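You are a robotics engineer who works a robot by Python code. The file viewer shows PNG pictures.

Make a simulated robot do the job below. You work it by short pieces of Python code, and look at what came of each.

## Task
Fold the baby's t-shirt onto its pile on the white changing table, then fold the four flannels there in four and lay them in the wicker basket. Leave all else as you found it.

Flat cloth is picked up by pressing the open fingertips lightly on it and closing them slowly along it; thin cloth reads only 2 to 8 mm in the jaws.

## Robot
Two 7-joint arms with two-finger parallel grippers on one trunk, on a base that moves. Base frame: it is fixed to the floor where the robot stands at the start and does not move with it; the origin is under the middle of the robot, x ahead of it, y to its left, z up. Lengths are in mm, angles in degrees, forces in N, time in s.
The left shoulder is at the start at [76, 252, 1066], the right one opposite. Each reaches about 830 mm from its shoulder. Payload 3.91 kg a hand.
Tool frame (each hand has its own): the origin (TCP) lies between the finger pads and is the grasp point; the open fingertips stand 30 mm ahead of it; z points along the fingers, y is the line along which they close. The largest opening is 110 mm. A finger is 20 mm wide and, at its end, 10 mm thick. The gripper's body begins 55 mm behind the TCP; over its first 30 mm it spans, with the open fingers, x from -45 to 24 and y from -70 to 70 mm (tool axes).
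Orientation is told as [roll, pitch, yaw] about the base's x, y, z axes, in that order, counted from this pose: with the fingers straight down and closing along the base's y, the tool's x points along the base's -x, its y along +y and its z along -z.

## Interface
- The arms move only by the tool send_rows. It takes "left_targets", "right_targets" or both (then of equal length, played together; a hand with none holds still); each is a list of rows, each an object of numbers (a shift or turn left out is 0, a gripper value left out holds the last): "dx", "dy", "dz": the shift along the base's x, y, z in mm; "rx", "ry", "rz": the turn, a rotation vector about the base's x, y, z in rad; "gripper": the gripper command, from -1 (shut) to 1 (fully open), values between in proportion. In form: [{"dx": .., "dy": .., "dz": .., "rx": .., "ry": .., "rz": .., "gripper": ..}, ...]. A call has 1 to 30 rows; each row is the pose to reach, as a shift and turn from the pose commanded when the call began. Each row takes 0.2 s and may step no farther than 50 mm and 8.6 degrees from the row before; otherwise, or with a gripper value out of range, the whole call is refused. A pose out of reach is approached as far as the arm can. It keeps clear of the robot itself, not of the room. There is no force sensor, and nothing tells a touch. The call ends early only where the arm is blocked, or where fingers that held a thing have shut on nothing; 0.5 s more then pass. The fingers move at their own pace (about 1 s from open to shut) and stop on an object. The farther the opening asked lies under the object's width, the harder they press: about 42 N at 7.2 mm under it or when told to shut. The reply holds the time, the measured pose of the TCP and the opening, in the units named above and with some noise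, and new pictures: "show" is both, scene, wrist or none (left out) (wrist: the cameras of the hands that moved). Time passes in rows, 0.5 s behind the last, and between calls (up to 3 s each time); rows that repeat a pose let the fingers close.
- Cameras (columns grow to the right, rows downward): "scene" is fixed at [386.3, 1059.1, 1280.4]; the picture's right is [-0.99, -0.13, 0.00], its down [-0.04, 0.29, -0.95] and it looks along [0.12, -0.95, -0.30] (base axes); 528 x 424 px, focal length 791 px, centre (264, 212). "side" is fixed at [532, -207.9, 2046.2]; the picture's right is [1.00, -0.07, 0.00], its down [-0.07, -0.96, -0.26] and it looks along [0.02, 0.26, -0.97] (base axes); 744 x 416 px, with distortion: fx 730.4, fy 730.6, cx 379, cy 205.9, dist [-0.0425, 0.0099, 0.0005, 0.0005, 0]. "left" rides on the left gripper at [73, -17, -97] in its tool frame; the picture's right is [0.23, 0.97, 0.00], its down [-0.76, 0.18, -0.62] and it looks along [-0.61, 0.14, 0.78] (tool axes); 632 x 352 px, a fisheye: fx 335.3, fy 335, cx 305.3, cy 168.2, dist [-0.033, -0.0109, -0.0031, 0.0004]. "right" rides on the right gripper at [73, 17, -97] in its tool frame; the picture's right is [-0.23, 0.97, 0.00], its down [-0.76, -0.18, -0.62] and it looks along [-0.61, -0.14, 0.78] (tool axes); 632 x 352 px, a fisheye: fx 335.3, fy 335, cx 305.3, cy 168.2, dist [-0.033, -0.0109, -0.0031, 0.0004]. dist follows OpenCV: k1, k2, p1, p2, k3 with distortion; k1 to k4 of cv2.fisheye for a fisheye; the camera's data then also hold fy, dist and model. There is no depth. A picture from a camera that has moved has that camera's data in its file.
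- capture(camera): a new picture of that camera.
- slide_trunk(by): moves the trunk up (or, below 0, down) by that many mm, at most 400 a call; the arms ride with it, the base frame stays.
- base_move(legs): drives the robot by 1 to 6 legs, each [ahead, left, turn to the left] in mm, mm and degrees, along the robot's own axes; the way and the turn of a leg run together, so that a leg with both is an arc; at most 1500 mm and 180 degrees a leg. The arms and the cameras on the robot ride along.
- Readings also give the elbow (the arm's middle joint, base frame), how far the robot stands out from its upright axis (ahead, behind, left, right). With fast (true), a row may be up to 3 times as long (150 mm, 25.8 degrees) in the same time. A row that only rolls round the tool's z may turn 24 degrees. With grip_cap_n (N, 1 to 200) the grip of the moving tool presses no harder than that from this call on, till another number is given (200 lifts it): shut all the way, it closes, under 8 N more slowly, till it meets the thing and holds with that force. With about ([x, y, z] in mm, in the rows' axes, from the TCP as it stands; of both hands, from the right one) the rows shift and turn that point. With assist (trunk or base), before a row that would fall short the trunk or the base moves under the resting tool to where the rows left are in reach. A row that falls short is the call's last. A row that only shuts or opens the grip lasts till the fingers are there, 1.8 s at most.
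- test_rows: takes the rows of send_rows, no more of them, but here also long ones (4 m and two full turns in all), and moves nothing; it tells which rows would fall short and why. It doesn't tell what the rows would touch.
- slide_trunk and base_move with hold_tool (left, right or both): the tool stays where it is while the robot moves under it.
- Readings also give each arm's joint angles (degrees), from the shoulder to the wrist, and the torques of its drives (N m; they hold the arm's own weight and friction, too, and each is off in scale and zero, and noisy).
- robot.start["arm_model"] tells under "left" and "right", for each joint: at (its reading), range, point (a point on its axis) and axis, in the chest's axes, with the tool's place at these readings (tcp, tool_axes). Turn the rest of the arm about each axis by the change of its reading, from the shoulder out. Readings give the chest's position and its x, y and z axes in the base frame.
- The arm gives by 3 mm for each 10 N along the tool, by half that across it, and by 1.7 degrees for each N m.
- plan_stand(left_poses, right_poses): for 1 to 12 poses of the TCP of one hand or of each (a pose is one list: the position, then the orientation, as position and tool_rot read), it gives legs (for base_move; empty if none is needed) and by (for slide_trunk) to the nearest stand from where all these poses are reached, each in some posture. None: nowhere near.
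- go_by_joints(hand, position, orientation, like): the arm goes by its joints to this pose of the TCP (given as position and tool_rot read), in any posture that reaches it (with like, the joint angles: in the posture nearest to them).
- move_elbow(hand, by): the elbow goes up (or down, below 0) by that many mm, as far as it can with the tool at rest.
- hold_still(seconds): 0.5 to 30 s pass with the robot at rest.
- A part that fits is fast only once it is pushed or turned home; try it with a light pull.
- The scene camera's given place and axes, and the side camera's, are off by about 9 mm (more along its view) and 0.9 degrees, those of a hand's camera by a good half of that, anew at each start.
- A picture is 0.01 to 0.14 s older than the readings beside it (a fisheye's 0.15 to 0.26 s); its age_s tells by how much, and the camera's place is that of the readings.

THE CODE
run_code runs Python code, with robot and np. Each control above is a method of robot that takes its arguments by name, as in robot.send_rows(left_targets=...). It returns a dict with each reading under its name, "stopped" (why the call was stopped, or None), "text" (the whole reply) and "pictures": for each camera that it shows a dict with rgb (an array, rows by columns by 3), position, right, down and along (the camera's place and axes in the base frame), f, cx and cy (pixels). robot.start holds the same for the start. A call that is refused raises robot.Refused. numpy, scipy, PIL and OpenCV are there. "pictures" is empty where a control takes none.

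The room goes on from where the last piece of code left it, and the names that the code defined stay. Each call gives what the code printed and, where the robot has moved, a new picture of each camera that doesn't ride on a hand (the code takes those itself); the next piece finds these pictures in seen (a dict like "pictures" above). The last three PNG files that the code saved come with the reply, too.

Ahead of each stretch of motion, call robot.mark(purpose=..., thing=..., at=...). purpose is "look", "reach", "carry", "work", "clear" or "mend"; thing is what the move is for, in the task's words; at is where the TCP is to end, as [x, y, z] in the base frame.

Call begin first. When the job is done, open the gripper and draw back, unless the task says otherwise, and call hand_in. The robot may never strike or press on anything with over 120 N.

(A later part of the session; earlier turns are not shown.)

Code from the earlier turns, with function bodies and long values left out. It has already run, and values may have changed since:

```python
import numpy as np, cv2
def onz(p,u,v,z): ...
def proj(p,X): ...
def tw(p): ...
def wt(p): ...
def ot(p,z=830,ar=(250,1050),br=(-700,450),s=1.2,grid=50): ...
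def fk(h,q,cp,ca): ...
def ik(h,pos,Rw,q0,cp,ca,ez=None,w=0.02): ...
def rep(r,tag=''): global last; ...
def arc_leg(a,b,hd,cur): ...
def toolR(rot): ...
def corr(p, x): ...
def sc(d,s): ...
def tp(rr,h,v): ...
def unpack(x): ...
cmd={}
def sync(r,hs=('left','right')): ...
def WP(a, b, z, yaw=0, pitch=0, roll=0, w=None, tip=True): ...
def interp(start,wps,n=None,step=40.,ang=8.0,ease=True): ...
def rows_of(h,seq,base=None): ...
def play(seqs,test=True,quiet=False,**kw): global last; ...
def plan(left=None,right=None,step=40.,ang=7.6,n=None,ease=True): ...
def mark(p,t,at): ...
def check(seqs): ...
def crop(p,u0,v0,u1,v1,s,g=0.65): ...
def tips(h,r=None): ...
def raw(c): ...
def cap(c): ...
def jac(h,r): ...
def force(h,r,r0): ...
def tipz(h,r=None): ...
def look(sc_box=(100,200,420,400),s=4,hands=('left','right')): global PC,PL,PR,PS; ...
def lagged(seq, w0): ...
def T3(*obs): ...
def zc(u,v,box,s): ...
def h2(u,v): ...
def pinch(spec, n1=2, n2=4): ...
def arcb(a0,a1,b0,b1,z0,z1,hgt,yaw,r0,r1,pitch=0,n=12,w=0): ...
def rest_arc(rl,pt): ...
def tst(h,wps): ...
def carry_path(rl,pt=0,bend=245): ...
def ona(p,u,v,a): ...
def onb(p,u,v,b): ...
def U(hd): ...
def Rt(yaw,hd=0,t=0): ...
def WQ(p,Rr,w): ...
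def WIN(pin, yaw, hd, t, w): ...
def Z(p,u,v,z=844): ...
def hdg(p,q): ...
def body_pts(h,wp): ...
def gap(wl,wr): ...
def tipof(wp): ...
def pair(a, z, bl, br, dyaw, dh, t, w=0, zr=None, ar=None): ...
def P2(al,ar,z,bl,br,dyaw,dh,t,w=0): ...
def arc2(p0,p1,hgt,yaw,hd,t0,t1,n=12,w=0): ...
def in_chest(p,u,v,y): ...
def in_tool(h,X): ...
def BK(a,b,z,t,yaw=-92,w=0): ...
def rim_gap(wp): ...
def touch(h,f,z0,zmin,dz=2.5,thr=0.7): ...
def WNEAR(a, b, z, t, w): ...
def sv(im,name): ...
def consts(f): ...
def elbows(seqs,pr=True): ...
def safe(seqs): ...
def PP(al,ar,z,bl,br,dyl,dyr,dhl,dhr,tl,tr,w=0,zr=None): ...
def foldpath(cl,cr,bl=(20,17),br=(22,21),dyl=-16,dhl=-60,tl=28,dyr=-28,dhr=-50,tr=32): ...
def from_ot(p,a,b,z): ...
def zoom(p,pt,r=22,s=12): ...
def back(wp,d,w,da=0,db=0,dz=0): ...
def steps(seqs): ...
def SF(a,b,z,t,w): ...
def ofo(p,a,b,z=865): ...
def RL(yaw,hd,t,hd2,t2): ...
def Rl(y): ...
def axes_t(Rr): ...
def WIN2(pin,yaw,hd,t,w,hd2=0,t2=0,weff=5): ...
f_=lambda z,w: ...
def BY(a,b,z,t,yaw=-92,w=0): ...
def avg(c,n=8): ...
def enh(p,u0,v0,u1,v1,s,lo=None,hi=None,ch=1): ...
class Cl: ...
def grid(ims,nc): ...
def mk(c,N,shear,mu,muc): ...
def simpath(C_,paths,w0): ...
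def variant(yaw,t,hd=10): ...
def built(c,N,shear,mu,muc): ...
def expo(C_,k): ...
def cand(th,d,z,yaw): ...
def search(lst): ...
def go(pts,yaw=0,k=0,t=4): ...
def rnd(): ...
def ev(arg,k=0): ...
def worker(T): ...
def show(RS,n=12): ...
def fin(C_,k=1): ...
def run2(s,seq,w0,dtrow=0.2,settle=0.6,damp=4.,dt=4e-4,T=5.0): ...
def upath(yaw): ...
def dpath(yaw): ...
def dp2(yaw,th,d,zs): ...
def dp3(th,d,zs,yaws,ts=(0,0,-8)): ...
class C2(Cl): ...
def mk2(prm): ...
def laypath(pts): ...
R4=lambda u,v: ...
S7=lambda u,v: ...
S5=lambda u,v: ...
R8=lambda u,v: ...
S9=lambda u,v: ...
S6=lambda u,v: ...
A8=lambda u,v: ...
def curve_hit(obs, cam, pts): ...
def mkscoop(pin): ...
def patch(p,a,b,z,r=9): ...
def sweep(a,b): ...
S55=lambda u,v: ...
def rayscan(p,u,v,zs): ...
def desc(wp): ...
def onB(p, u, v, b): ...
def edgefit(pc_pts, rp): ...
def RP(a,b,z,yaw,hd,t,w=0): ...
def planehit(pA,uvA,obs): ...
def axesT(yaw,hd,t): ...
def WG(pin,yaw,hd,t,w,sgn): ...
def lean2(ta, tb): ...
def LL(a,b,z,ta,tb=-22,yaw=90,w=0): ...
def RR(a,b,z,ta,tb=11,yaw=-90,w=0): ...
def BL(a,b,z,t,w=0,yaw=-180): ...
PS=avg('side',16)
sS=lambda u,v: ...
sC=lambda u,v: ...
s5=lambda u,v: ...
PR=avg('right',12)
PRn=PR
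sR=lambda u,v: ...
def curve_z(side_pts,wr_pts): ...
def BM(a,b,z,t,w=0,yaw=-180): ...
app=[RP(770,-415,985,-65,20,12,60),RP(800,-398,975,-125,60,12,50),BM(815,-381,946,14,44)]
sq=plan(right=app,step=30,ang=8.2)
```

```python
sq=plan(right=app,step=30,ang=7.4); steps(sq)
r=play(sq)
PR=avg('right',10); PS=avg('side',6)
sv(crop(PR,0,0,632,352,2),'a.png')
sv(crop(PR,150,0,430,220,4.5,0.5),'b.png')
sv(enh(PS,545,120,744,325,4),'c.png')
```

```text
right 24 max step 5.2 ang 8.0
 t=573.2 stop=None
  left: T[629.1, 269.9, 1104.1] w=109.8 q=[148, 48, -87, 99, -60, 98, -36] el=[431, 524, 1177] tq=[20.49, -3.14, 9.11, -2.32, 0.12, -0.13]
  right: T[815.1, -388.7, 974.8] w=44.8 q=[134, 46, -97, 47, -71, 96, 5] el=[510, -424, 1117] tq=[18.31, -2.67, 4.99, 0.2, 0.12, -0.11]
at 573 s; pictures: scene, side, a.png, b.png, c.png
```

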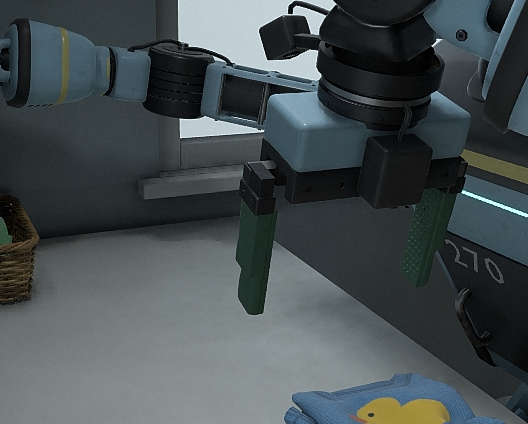

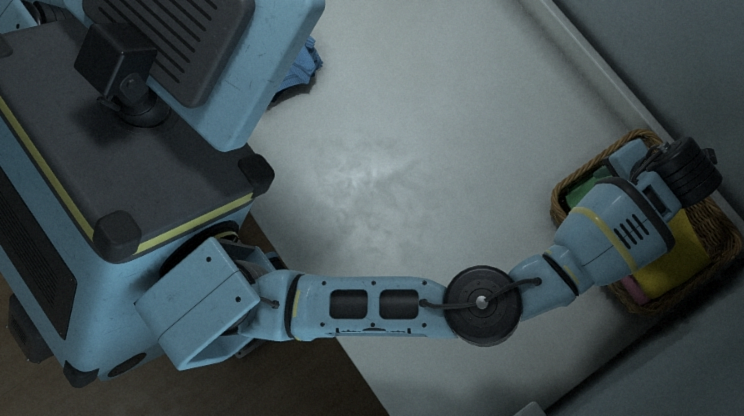

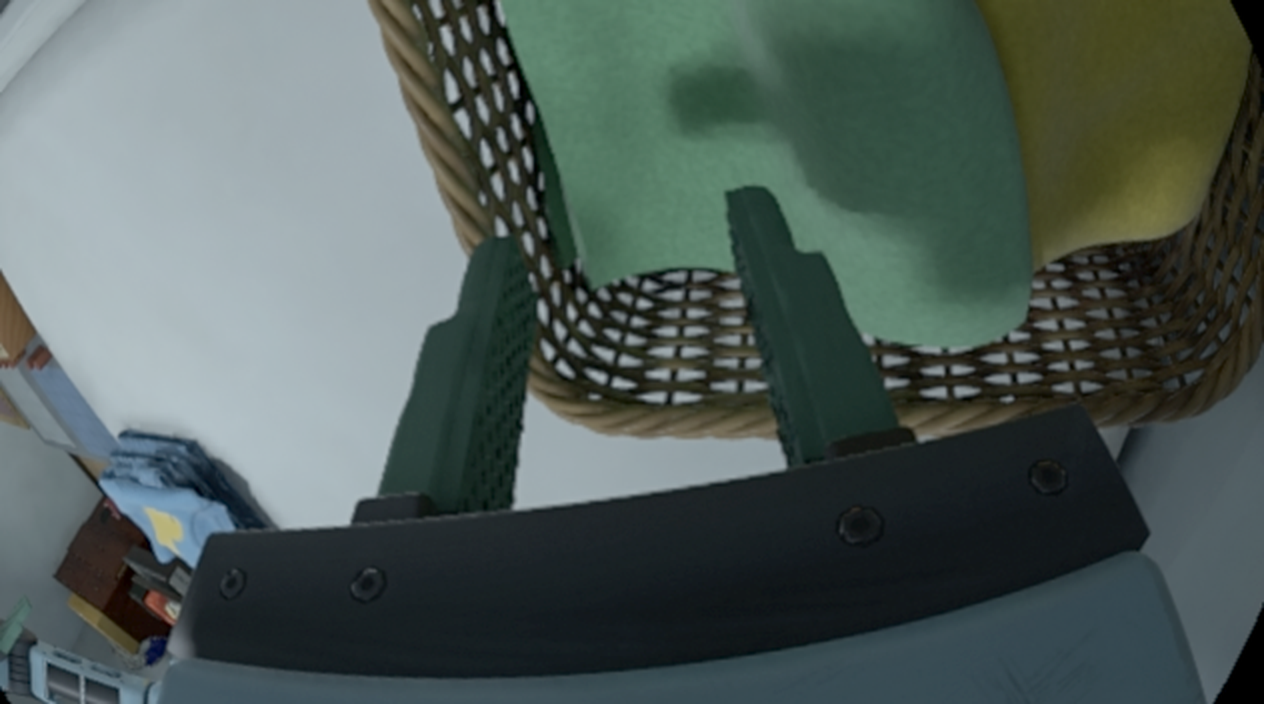

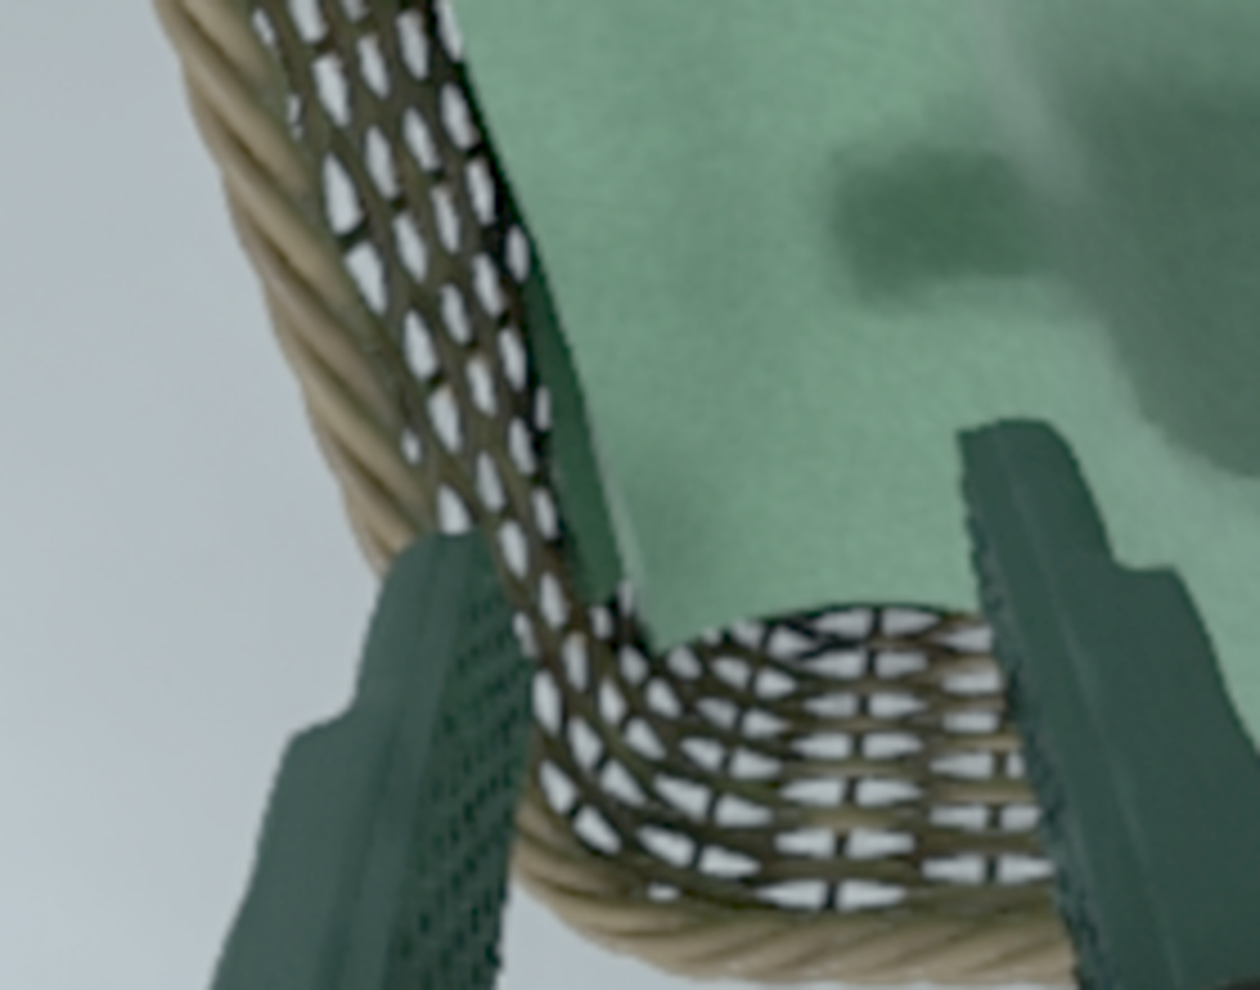

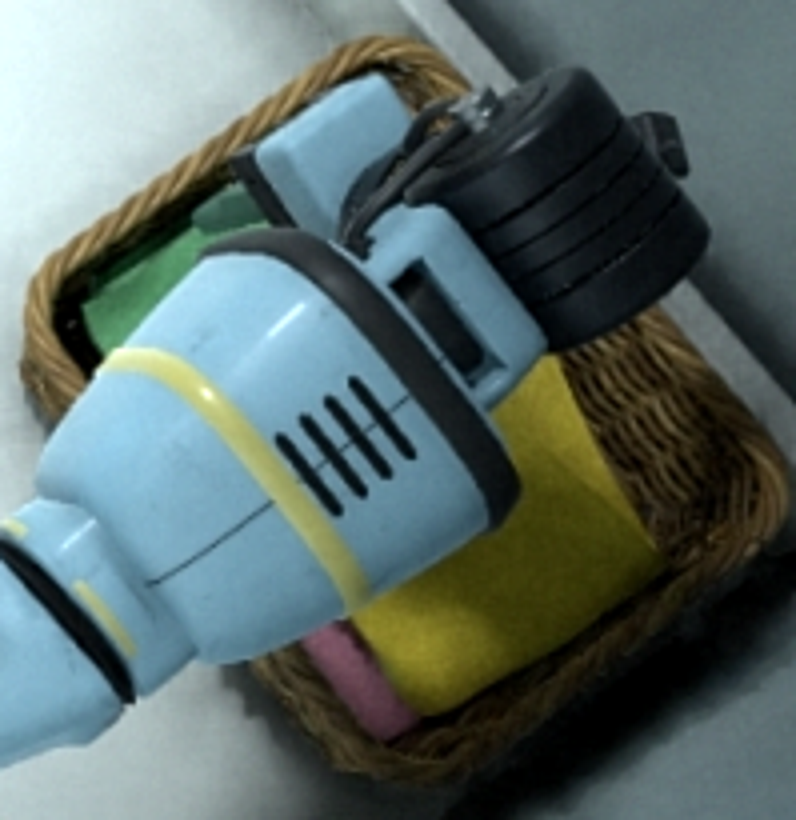

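```python
sH=lambda u,v:(PR,150+u/4.5,v/4.5)
print('top corner'); T3(sH(660,655),(PRn,190+1035/4.5,97/4.5)); T3(sH(660,655),sS(68,138))
print('l3 corner'); T3(sH(592,605),(PRn,190+1088/4.5,135/4.5)); T3(sH(592,605),sS(85,75))
for nm,q,zs in [('top edge',[(455,10),(500,160),(545,280),(590,410)],(898,908)),('l3 edge',[(522,290),(550,450)],(893,903)),('rim inner',[(245,10),(320,190),(385,370),(440,510)],(925,)),('rim outer',[(158,10),(225,190),(300,390)],(927,))]:
    for z in zs: print(nm,z,[np.round(wt(onz(*sH(u,v),z)),0)[:2].tolist() for u,v in q])
print('cam',np.round(wt(PR['position'])))
print('edge by side plane'); planehit(PS,[s5(105,385),s5(385,185)],[sH(*q) for q in [(455,10),(500,160),(545,280),(590,410),(660,655)]])
```

```text
top corner
[ 769.  -348.5  899.7] [0.7, 0.7]
[ 767.  -351.4  898.1] [4.4, 4.4]
l3 corner
[ 778.7 -341.1  899.8] [1.1, 1.1]
[ 775.6 -344.5  897.4] [5.8, 5.8]
top edge 898 [[866.0, -347.0], [845.0, -346.0], [828.0, -347.0], [809.0, -348.0]]
top edge 908 [[867.0, -351.0], [848.0, -351.0], [832.0, -352.0], [814.0, -353.0]]
l3 edge 893 [[825.0, -341.0], [801.0, -338.0]]
l3 edge 903 [[829.0, -346.0], [806.0, -343.0]]
rim inner 925 [[876.0, -336.0], [854.0, -337.0], [831.0, -337.0], [811.0, -338.0]]
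rim outer 927 [[880.0, -327.0], [857.0, -327.0], [831.0, -326.0]]
cam [ 890. -425. 1064.]
edge by side plane
[ 869.3 -358.5  923.1]
[ 852.2 -358.6  923.7]
[ 837.  -358.4  921.7]
[ 819.7 -358.3  920.4]
[ 785.9 -358.6  922.7]
at 573 s; pictures: none, as the robot has not moved
```

```python
def BO(a,bo,zo,t,w,yaw=-180):
    # pose by the pad edge of the +b finger; t>0: fingers point to +b
    xv,yv,zv=axesT(yaw,yaw-90,t)   # yv points to -b
    return RP(*(np.array([a,bo,zo],float)+yv*w/2),yaw,yaw-90,t,w)
dn=[BO(824,-355,932,10,34),BO(832,-351,912,7,28),BO(832,-350.5,896,5,28),BO(832,-351,882,4,28)]
print([desc(w)[0] for w in dn])
sq=plan(right=dn,step=12)
mark('mend','green flannel',dn[-1])
r=play(sq)
PR=avg('right',8); PS=avg('side',6)
sv(crop(PR,0,0,632,352,2),'a.png')
sv(crop(PR,180,20,460,240,4.5,0.5),'b.png')
sv(enh(PS,545,120,744,325,4),'c.png')
```

```text
[array([ 824. , -371.7,  929. ]), array([ 832. , -364.9,  910.3]), array([ 832. , -364.4,  894.8]), array([ 832., -365.,  881.])]
 t=575.2 stop=None
  left: T[628.9, 270.0, 1104.1] w=109.8 q=[148, 48, -87, 99, -60, 98, -36] el=[431, 524, 1177] tq=[19.87, -2.64, 8.66, -2.48, 0.13, -0.18]
  right: T[831.7, -367.0, 911.3] w=28.1 q=[130, 43, -101, 51, -78, 89, 11] el=[524, -409, 1098] tq=[18.49, -1.62, 5.2, -0.36, 0.07, 0.01]
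at 575 s; pictures: scene, side, a.png, b.png, c.png
```

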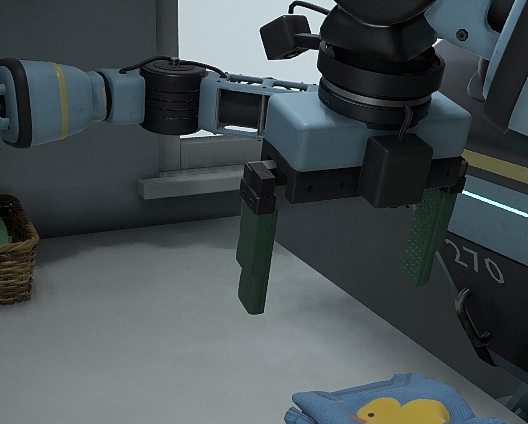

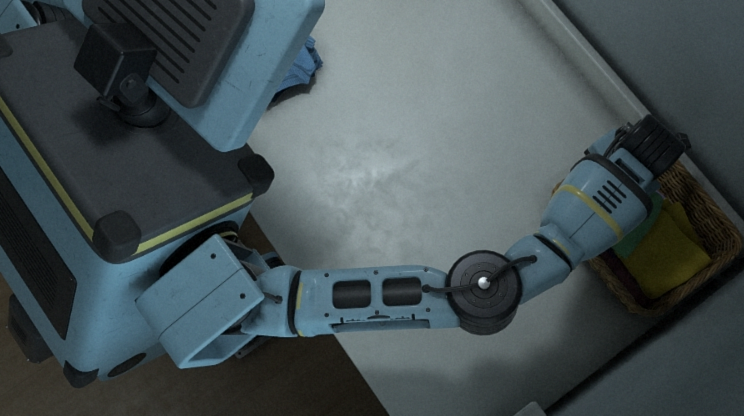

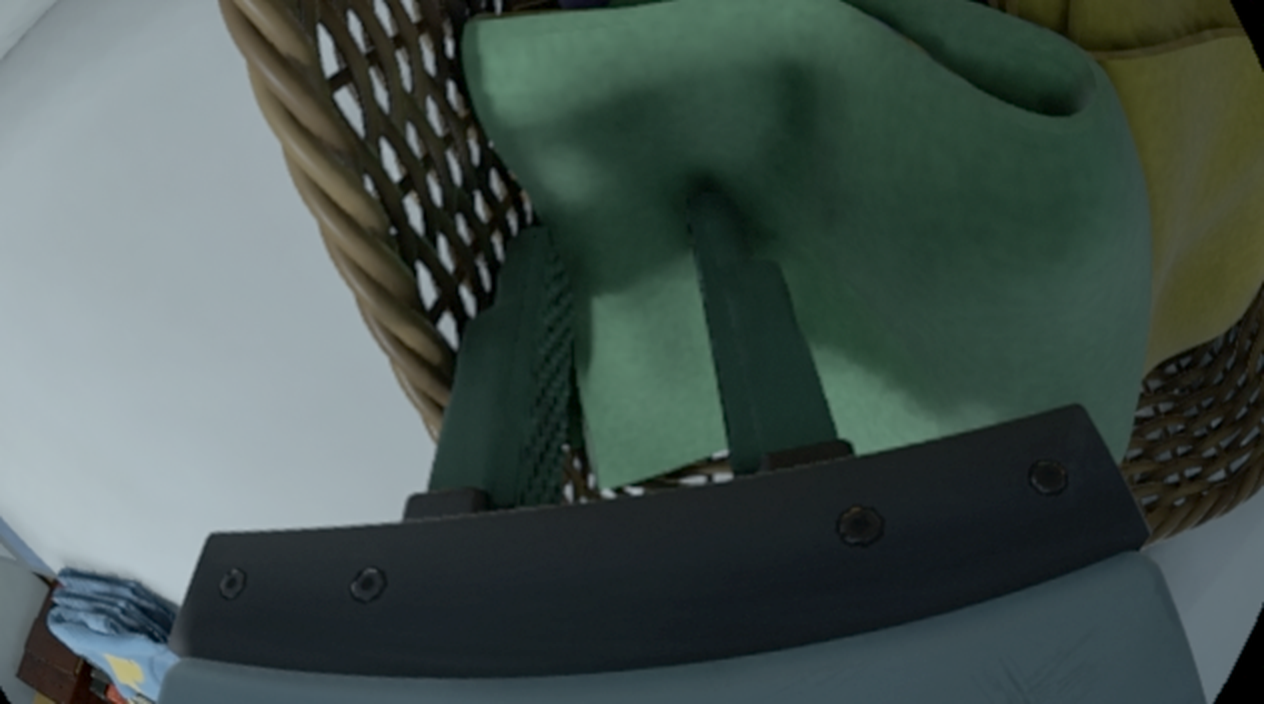

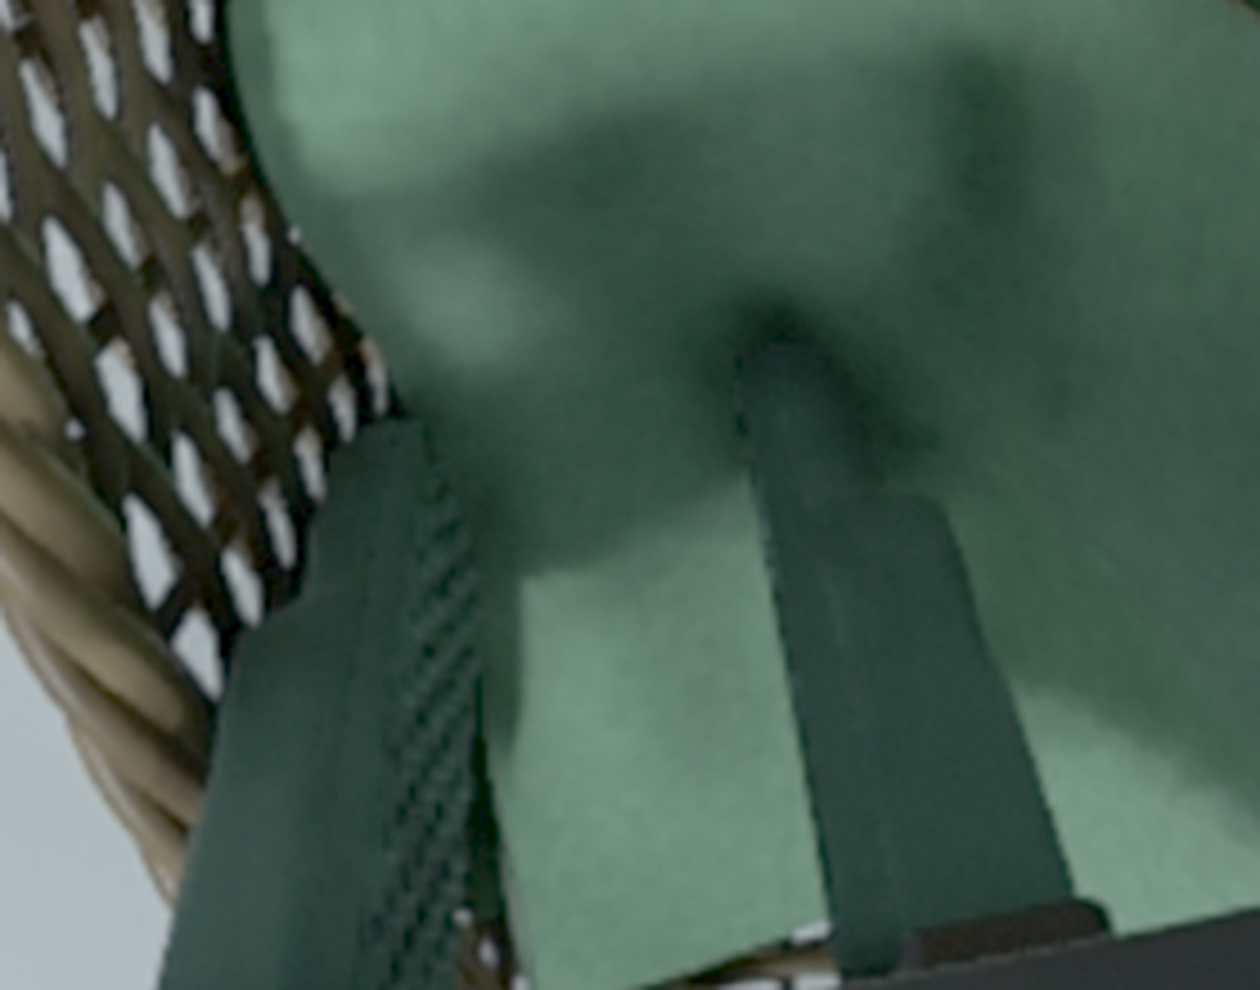

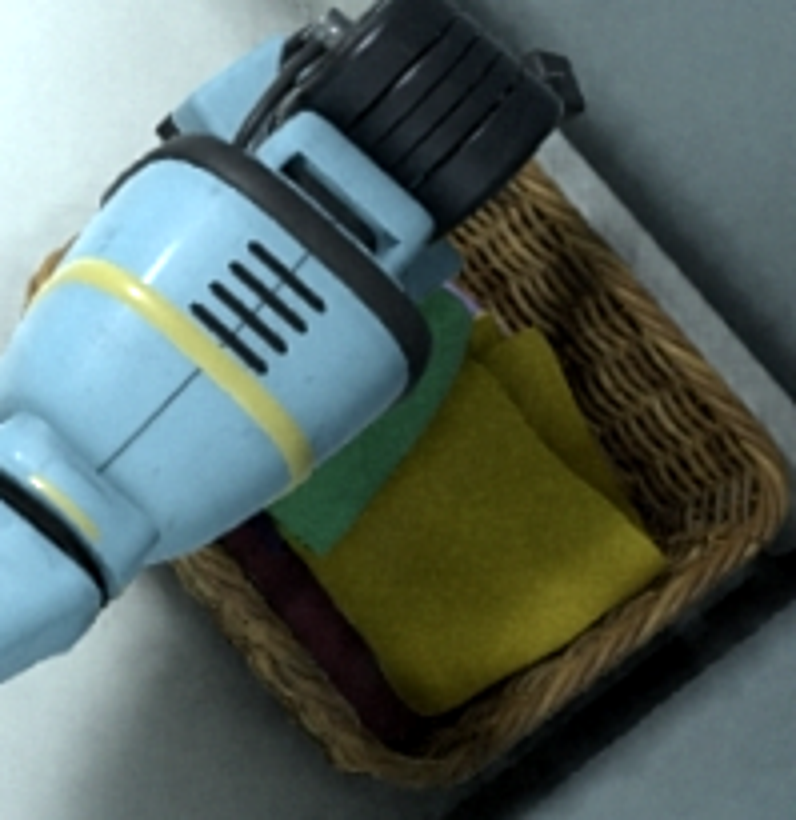

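```python
seq=[BO(832,-351,882,3.5,32),BO(832,-351,881,3,37),BO(832,-351,880,2.5,38)]
seq=lagged(seq,28)
print([(desc(w)[0].tolist(),w[2]) for w in seq])
seq=[BO(832,-351,882,3.5,32)[:2]+[33.0],BO(832,-351,881,3,37)[:2]+[38.0],BO(832,-351,880,2.5,38)]
r=play({'right':seq})
PR=avg('right',10)
sv(crop(PR,0,0,632,352,2),'a.png')
sv(enh(PR,200,40,400,260,4.5,5,90),'b.png')
```

```text
[([832.0, -367.0, 881.0], 28), ([832.0, -369.5, 880.0], 32), ([832.0, -370.0, 879.2], 37), ([832.0, -370.0, 879.2], 38)]
 t=576.3 stop=None
  left: T[628.9, 269.9, 1104.1] w=109.8 q=[148, 48, -87, 99, -60, 98, -36] el=[431, 524, 1177] tq=[20.18, -2.56, 9.09, -2.73, 0.18, -0.16]
  right: T[831.8, -371.2, 909.8] w=37.6 q=[130, 43, -101, 51, -79, 89, 11] el=[524, -409, 1098] tq=[17.86, -0.98, 4.84, -0.41, -0.02, -0.07]
at 576 s; pictures: scene, side, a.png, b.png
```

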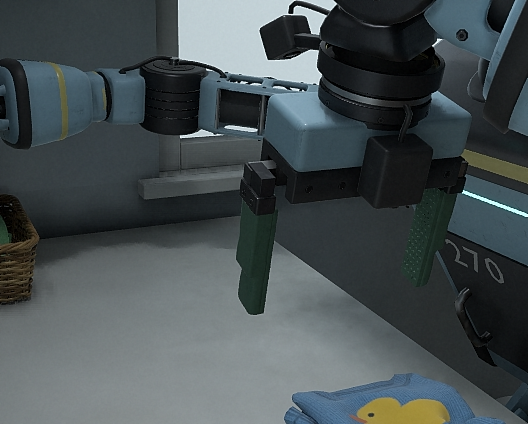

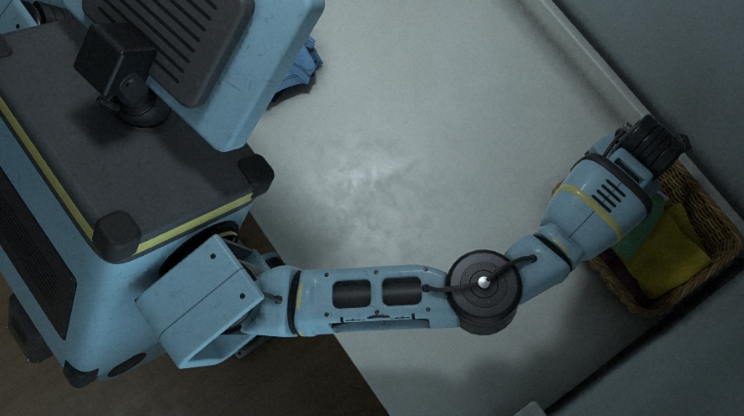

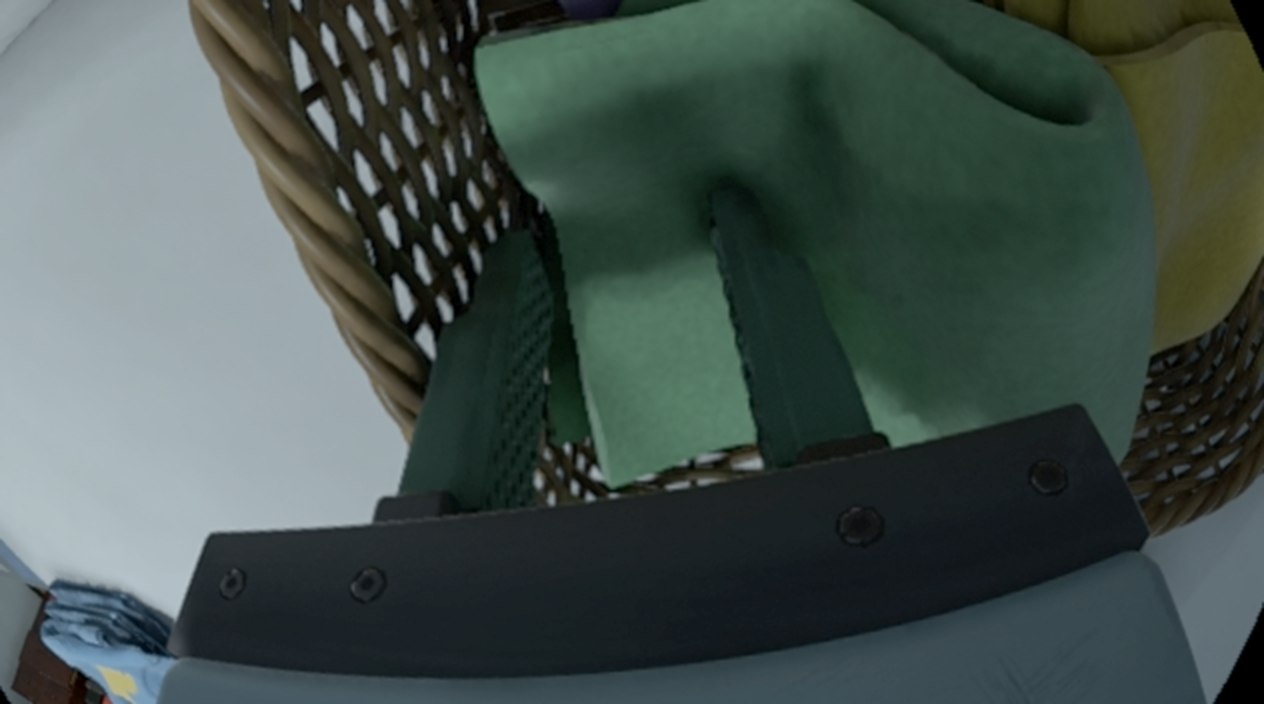

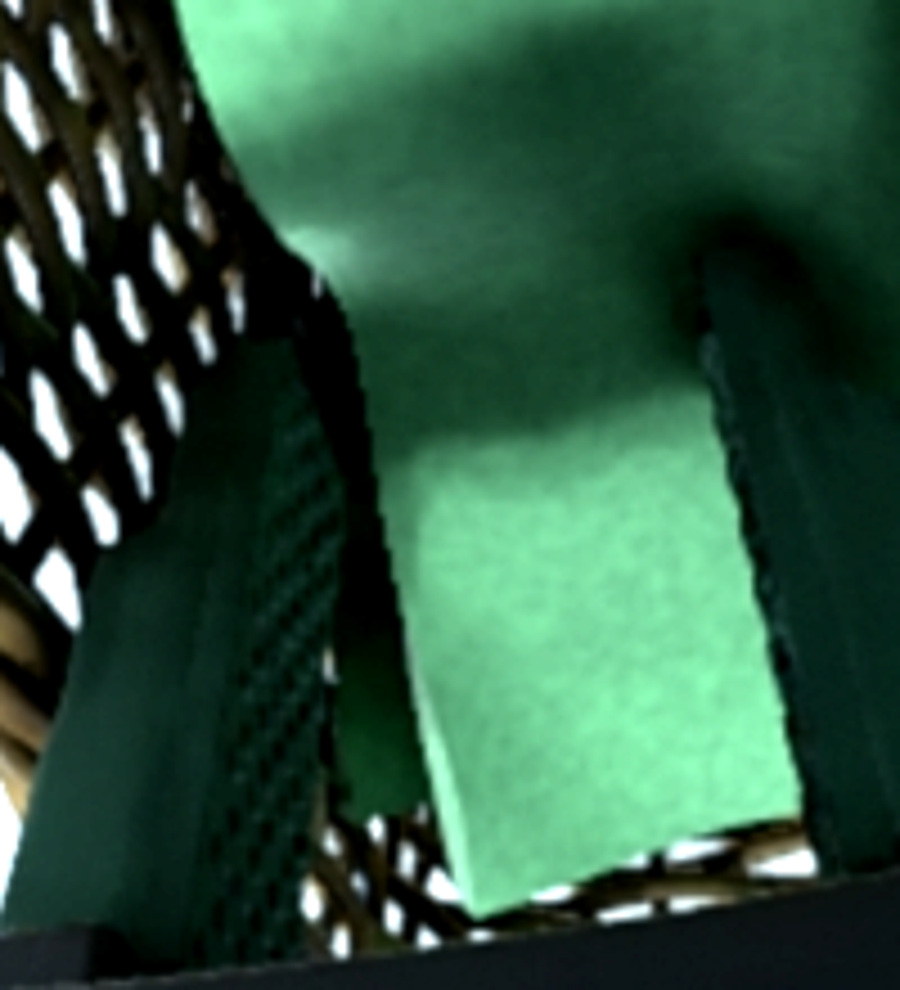

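```python
cl=[BO(832,-354,879,0.5,35),BO(832,-358,878.5,-2,30),BO(832,-362,879,-4,24),BO(832,-366,880,-6,18),BO(832,-369,881,-7,12),BO(832,-372,882,-8,5),BO(832,-372,882,-8,5)]
cl[-1][2]=0.0; cl[-2][2]=0.0
seq=lagged(cl,38)
print([(desc(w)[0].tolist(),w[2]) for w in seq])
try:
    r=play({'right':seq})
except RuntimeError as e: print(e)
PR=avg('right',10)
sv(crop(PR,0,0,632,352,2),'a.png')
sv(enh(PR,200,20,420,260,4.2,5,90),'b.png')
```

```text
[([832.0, -371.5, 878.8], 38), ([832.0, -373.0, 879.0], 35), ([832.0, -374.0, 879.8], 30), ([832.0, -375.0, 880.9], 24), ([832.0, -375.0, 881.7], 18), ([832.0, -374.5, 882.3], 12), ([832.0, -374.5, 882.3], 0.0), ([832.0, -374.5, 882.3], 0.0)]
 t=579.0 stop=None
  left: T[629.0, 269.9, 1104.1] w=109.8 q=[149, 48, -87, 99, -59, 98, -36] el=[431, 524, 1175] tq=[20.41, -3.1, 8.81, -2.47, 0.14, -0.14]
  right: T[831.2, -370.6, 912.4] w=3.8 q=[134, 41, -109, 56, -84, 89, 16] el=[528, -400, 1112] tq=[18.83, -1.3, 5.0, -1.78, -0.19, 0.0]
at 580 s; pictures: scene, side, a.png, b.png
```

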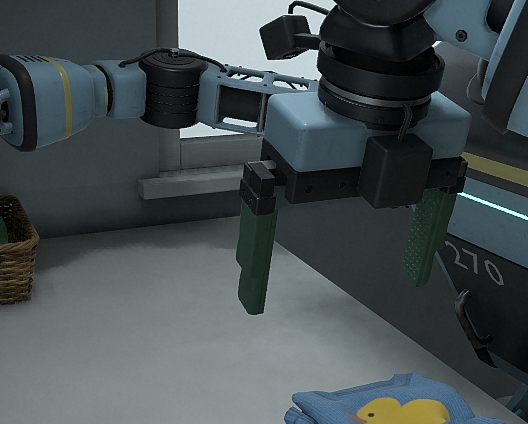

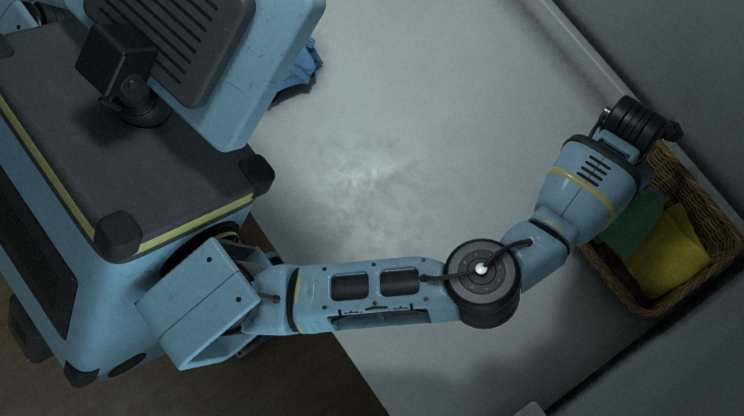

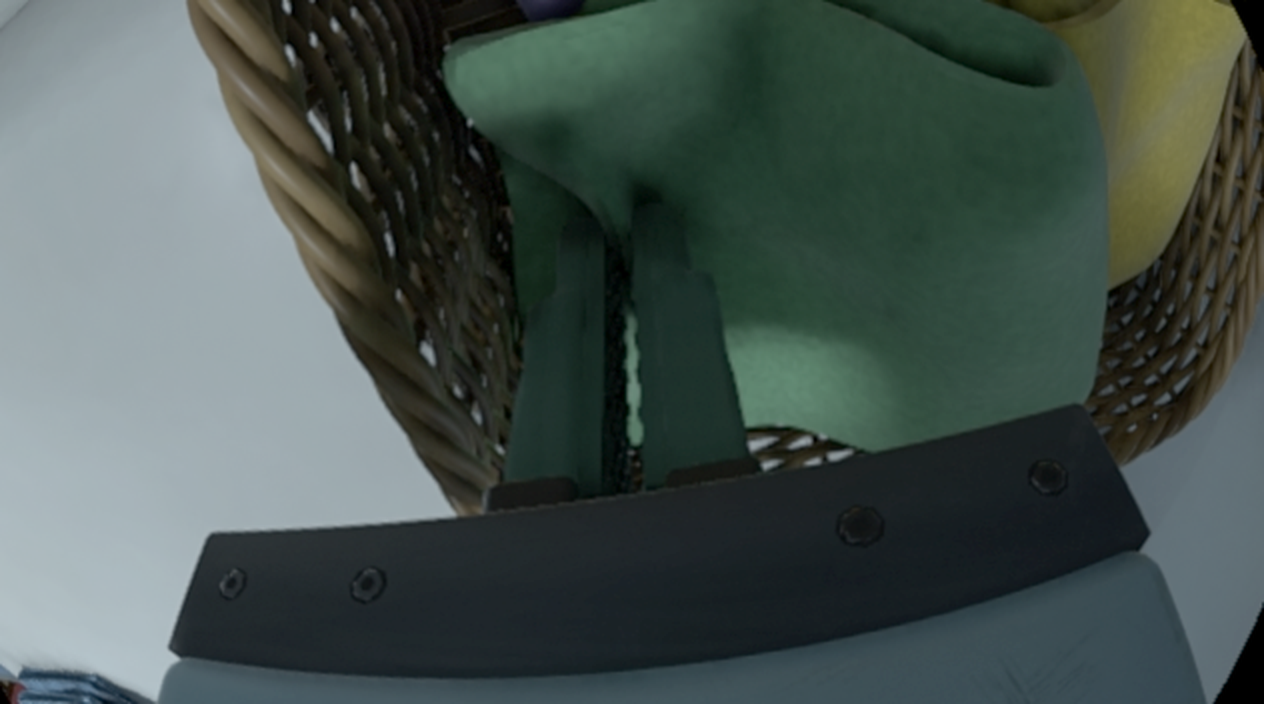

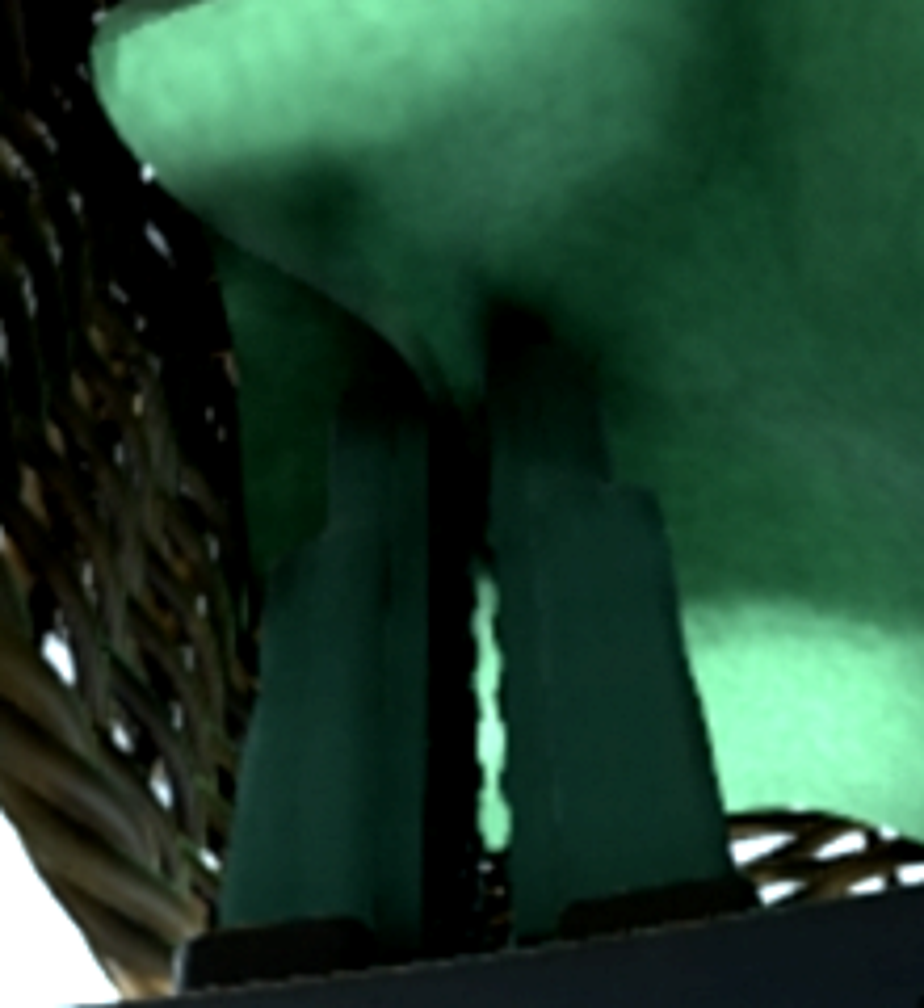

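```python
ex=[BM(832,-379,925,-6),BM(829,-372,1005,-3),BM(816,-342,1088,2),BM(782,-272,1150,8),BM(730,-170,1168,12),BM(712,-90,1160,14)]
sq=plan(right=ex,step=28)
print(len(sq['right']),safe(sq),min(round(gap(cmd['left'],w)) for w in sq['right'])); check(sq)
```

```text
19 None 246
right 19 err 0.0 q [158, 28, -93, 70, -55, 102, 52] elbow b -398.0 -335.0 z 1120.0 end [ 510. -335. 1241.]
every row is in reach
at 582 s; pictures: scene, side
```

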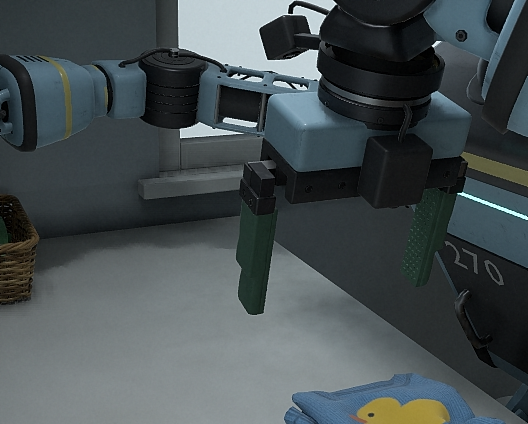

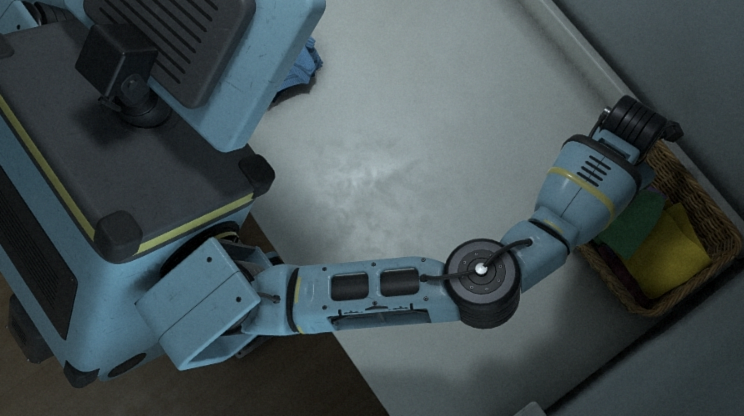

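```python
e1=[BM(832,-381,915,-7),BM(832,-390,952,-5)]
sq=plan(right=e1,step=18)
mark('mend','green flannel',e1[-1])
r=play(sq)
PR=avg('right',8); PS=avg('side',5)
sv(crop(PR,0,0,632,352,2),'a.png')
sv(enh(PS,545,120,744,325,4),'c.png')
```

```text
t=582.9 stop=None
  left: T[629.1, 269.9, 1104.0] w=109.8 q=[149, 48, -87, 99, -59, 98, -36] el=[431, 524, 1175] tq=[20.48, -3.14, 9.1, -2.39, 0.09, -0.11]
  right: T[832.1, -387.4, 982.2] w=3.8 q=[139, 39, -106, 47, -82, 96, 9] el=[527, -392, 1137] tq=[19.61, -2.49, 4.6, -0.99, -0.15, 0.12]
at 583 s; pictures: scene, side, a.png, c.png
```

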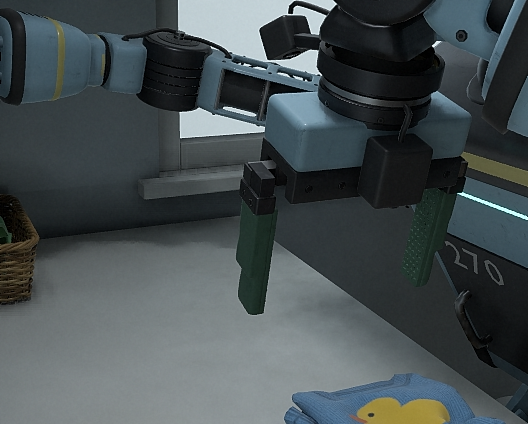

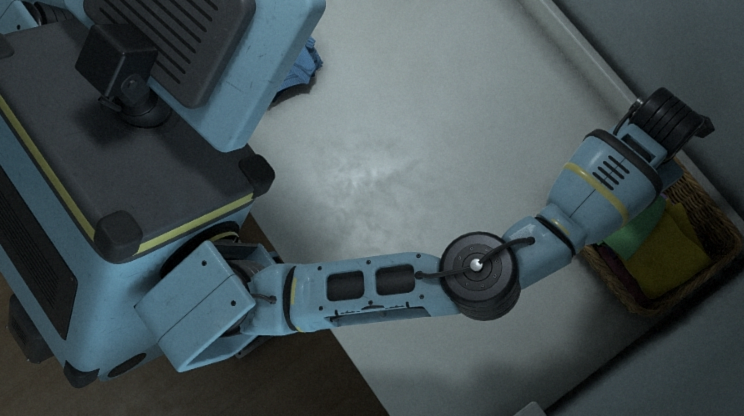

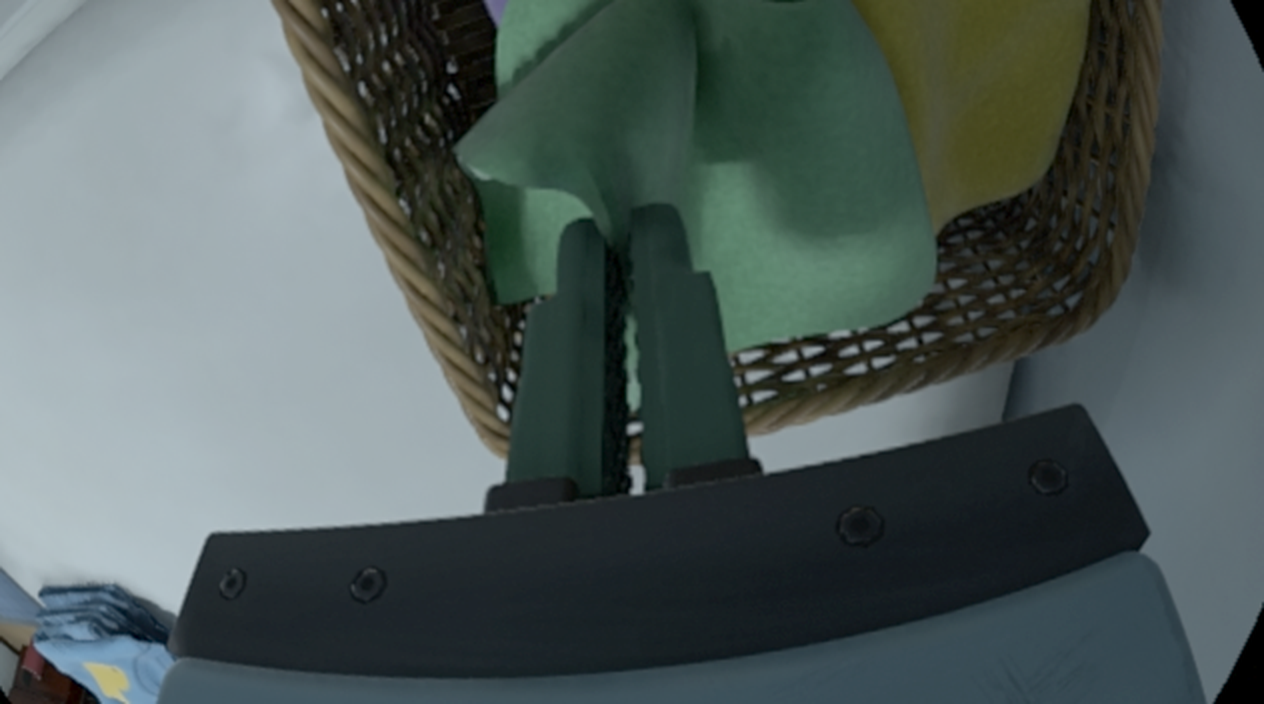

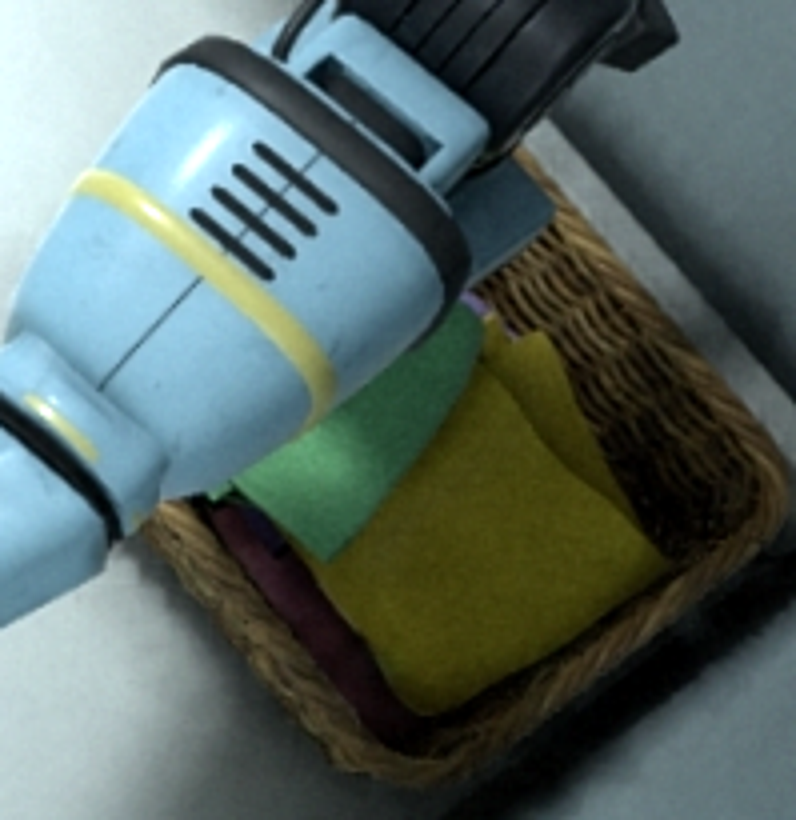

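```python
ex=[BM(829,-378,1015,-2),BM(816,-345,1092,3),BM(782,-275,1152,8),BM(730,-170,1170,12),BM(712,-70,1160,14)]
sq=plan(right=ex,step=26)
print(len(sq['right']),safe(sq))
mark('mend','green flannel',ex[-1])
r=play(sq)
PR=avg('right',3); PS=avg('side',6); PC=avg('scene',3)
sv(crop(PR,0,0,632,352,1.6),'b.png')
sv(crop(PC,0,20,260,424,2.4),'c.png')
sv(ot(PS,900,(700,980),(-610,-320),3.2,20),'a.png')
```

```text
18 None
 t=587.0 stop=None
  left: T[629.0, 269.6, 1104.1] w=109.8 q=[149, 48, -87, 99, -59, 98, -36] el=[430, 524, 1176] tq=[20.29, -2.57, 8.97, -2.33, 0.08, -0.11]
  right: T[711.5, -77.4, 1189.3] w=3.8 q=[156, 26, -90, 69, -57, 102, 54] el=[517, -322, 1239] tq=[16.64, -0.5, 5.76, -2.27, 0.17, -0.3]
at 589 s; pictures: scene, side, b.png, c.png, a.png
```

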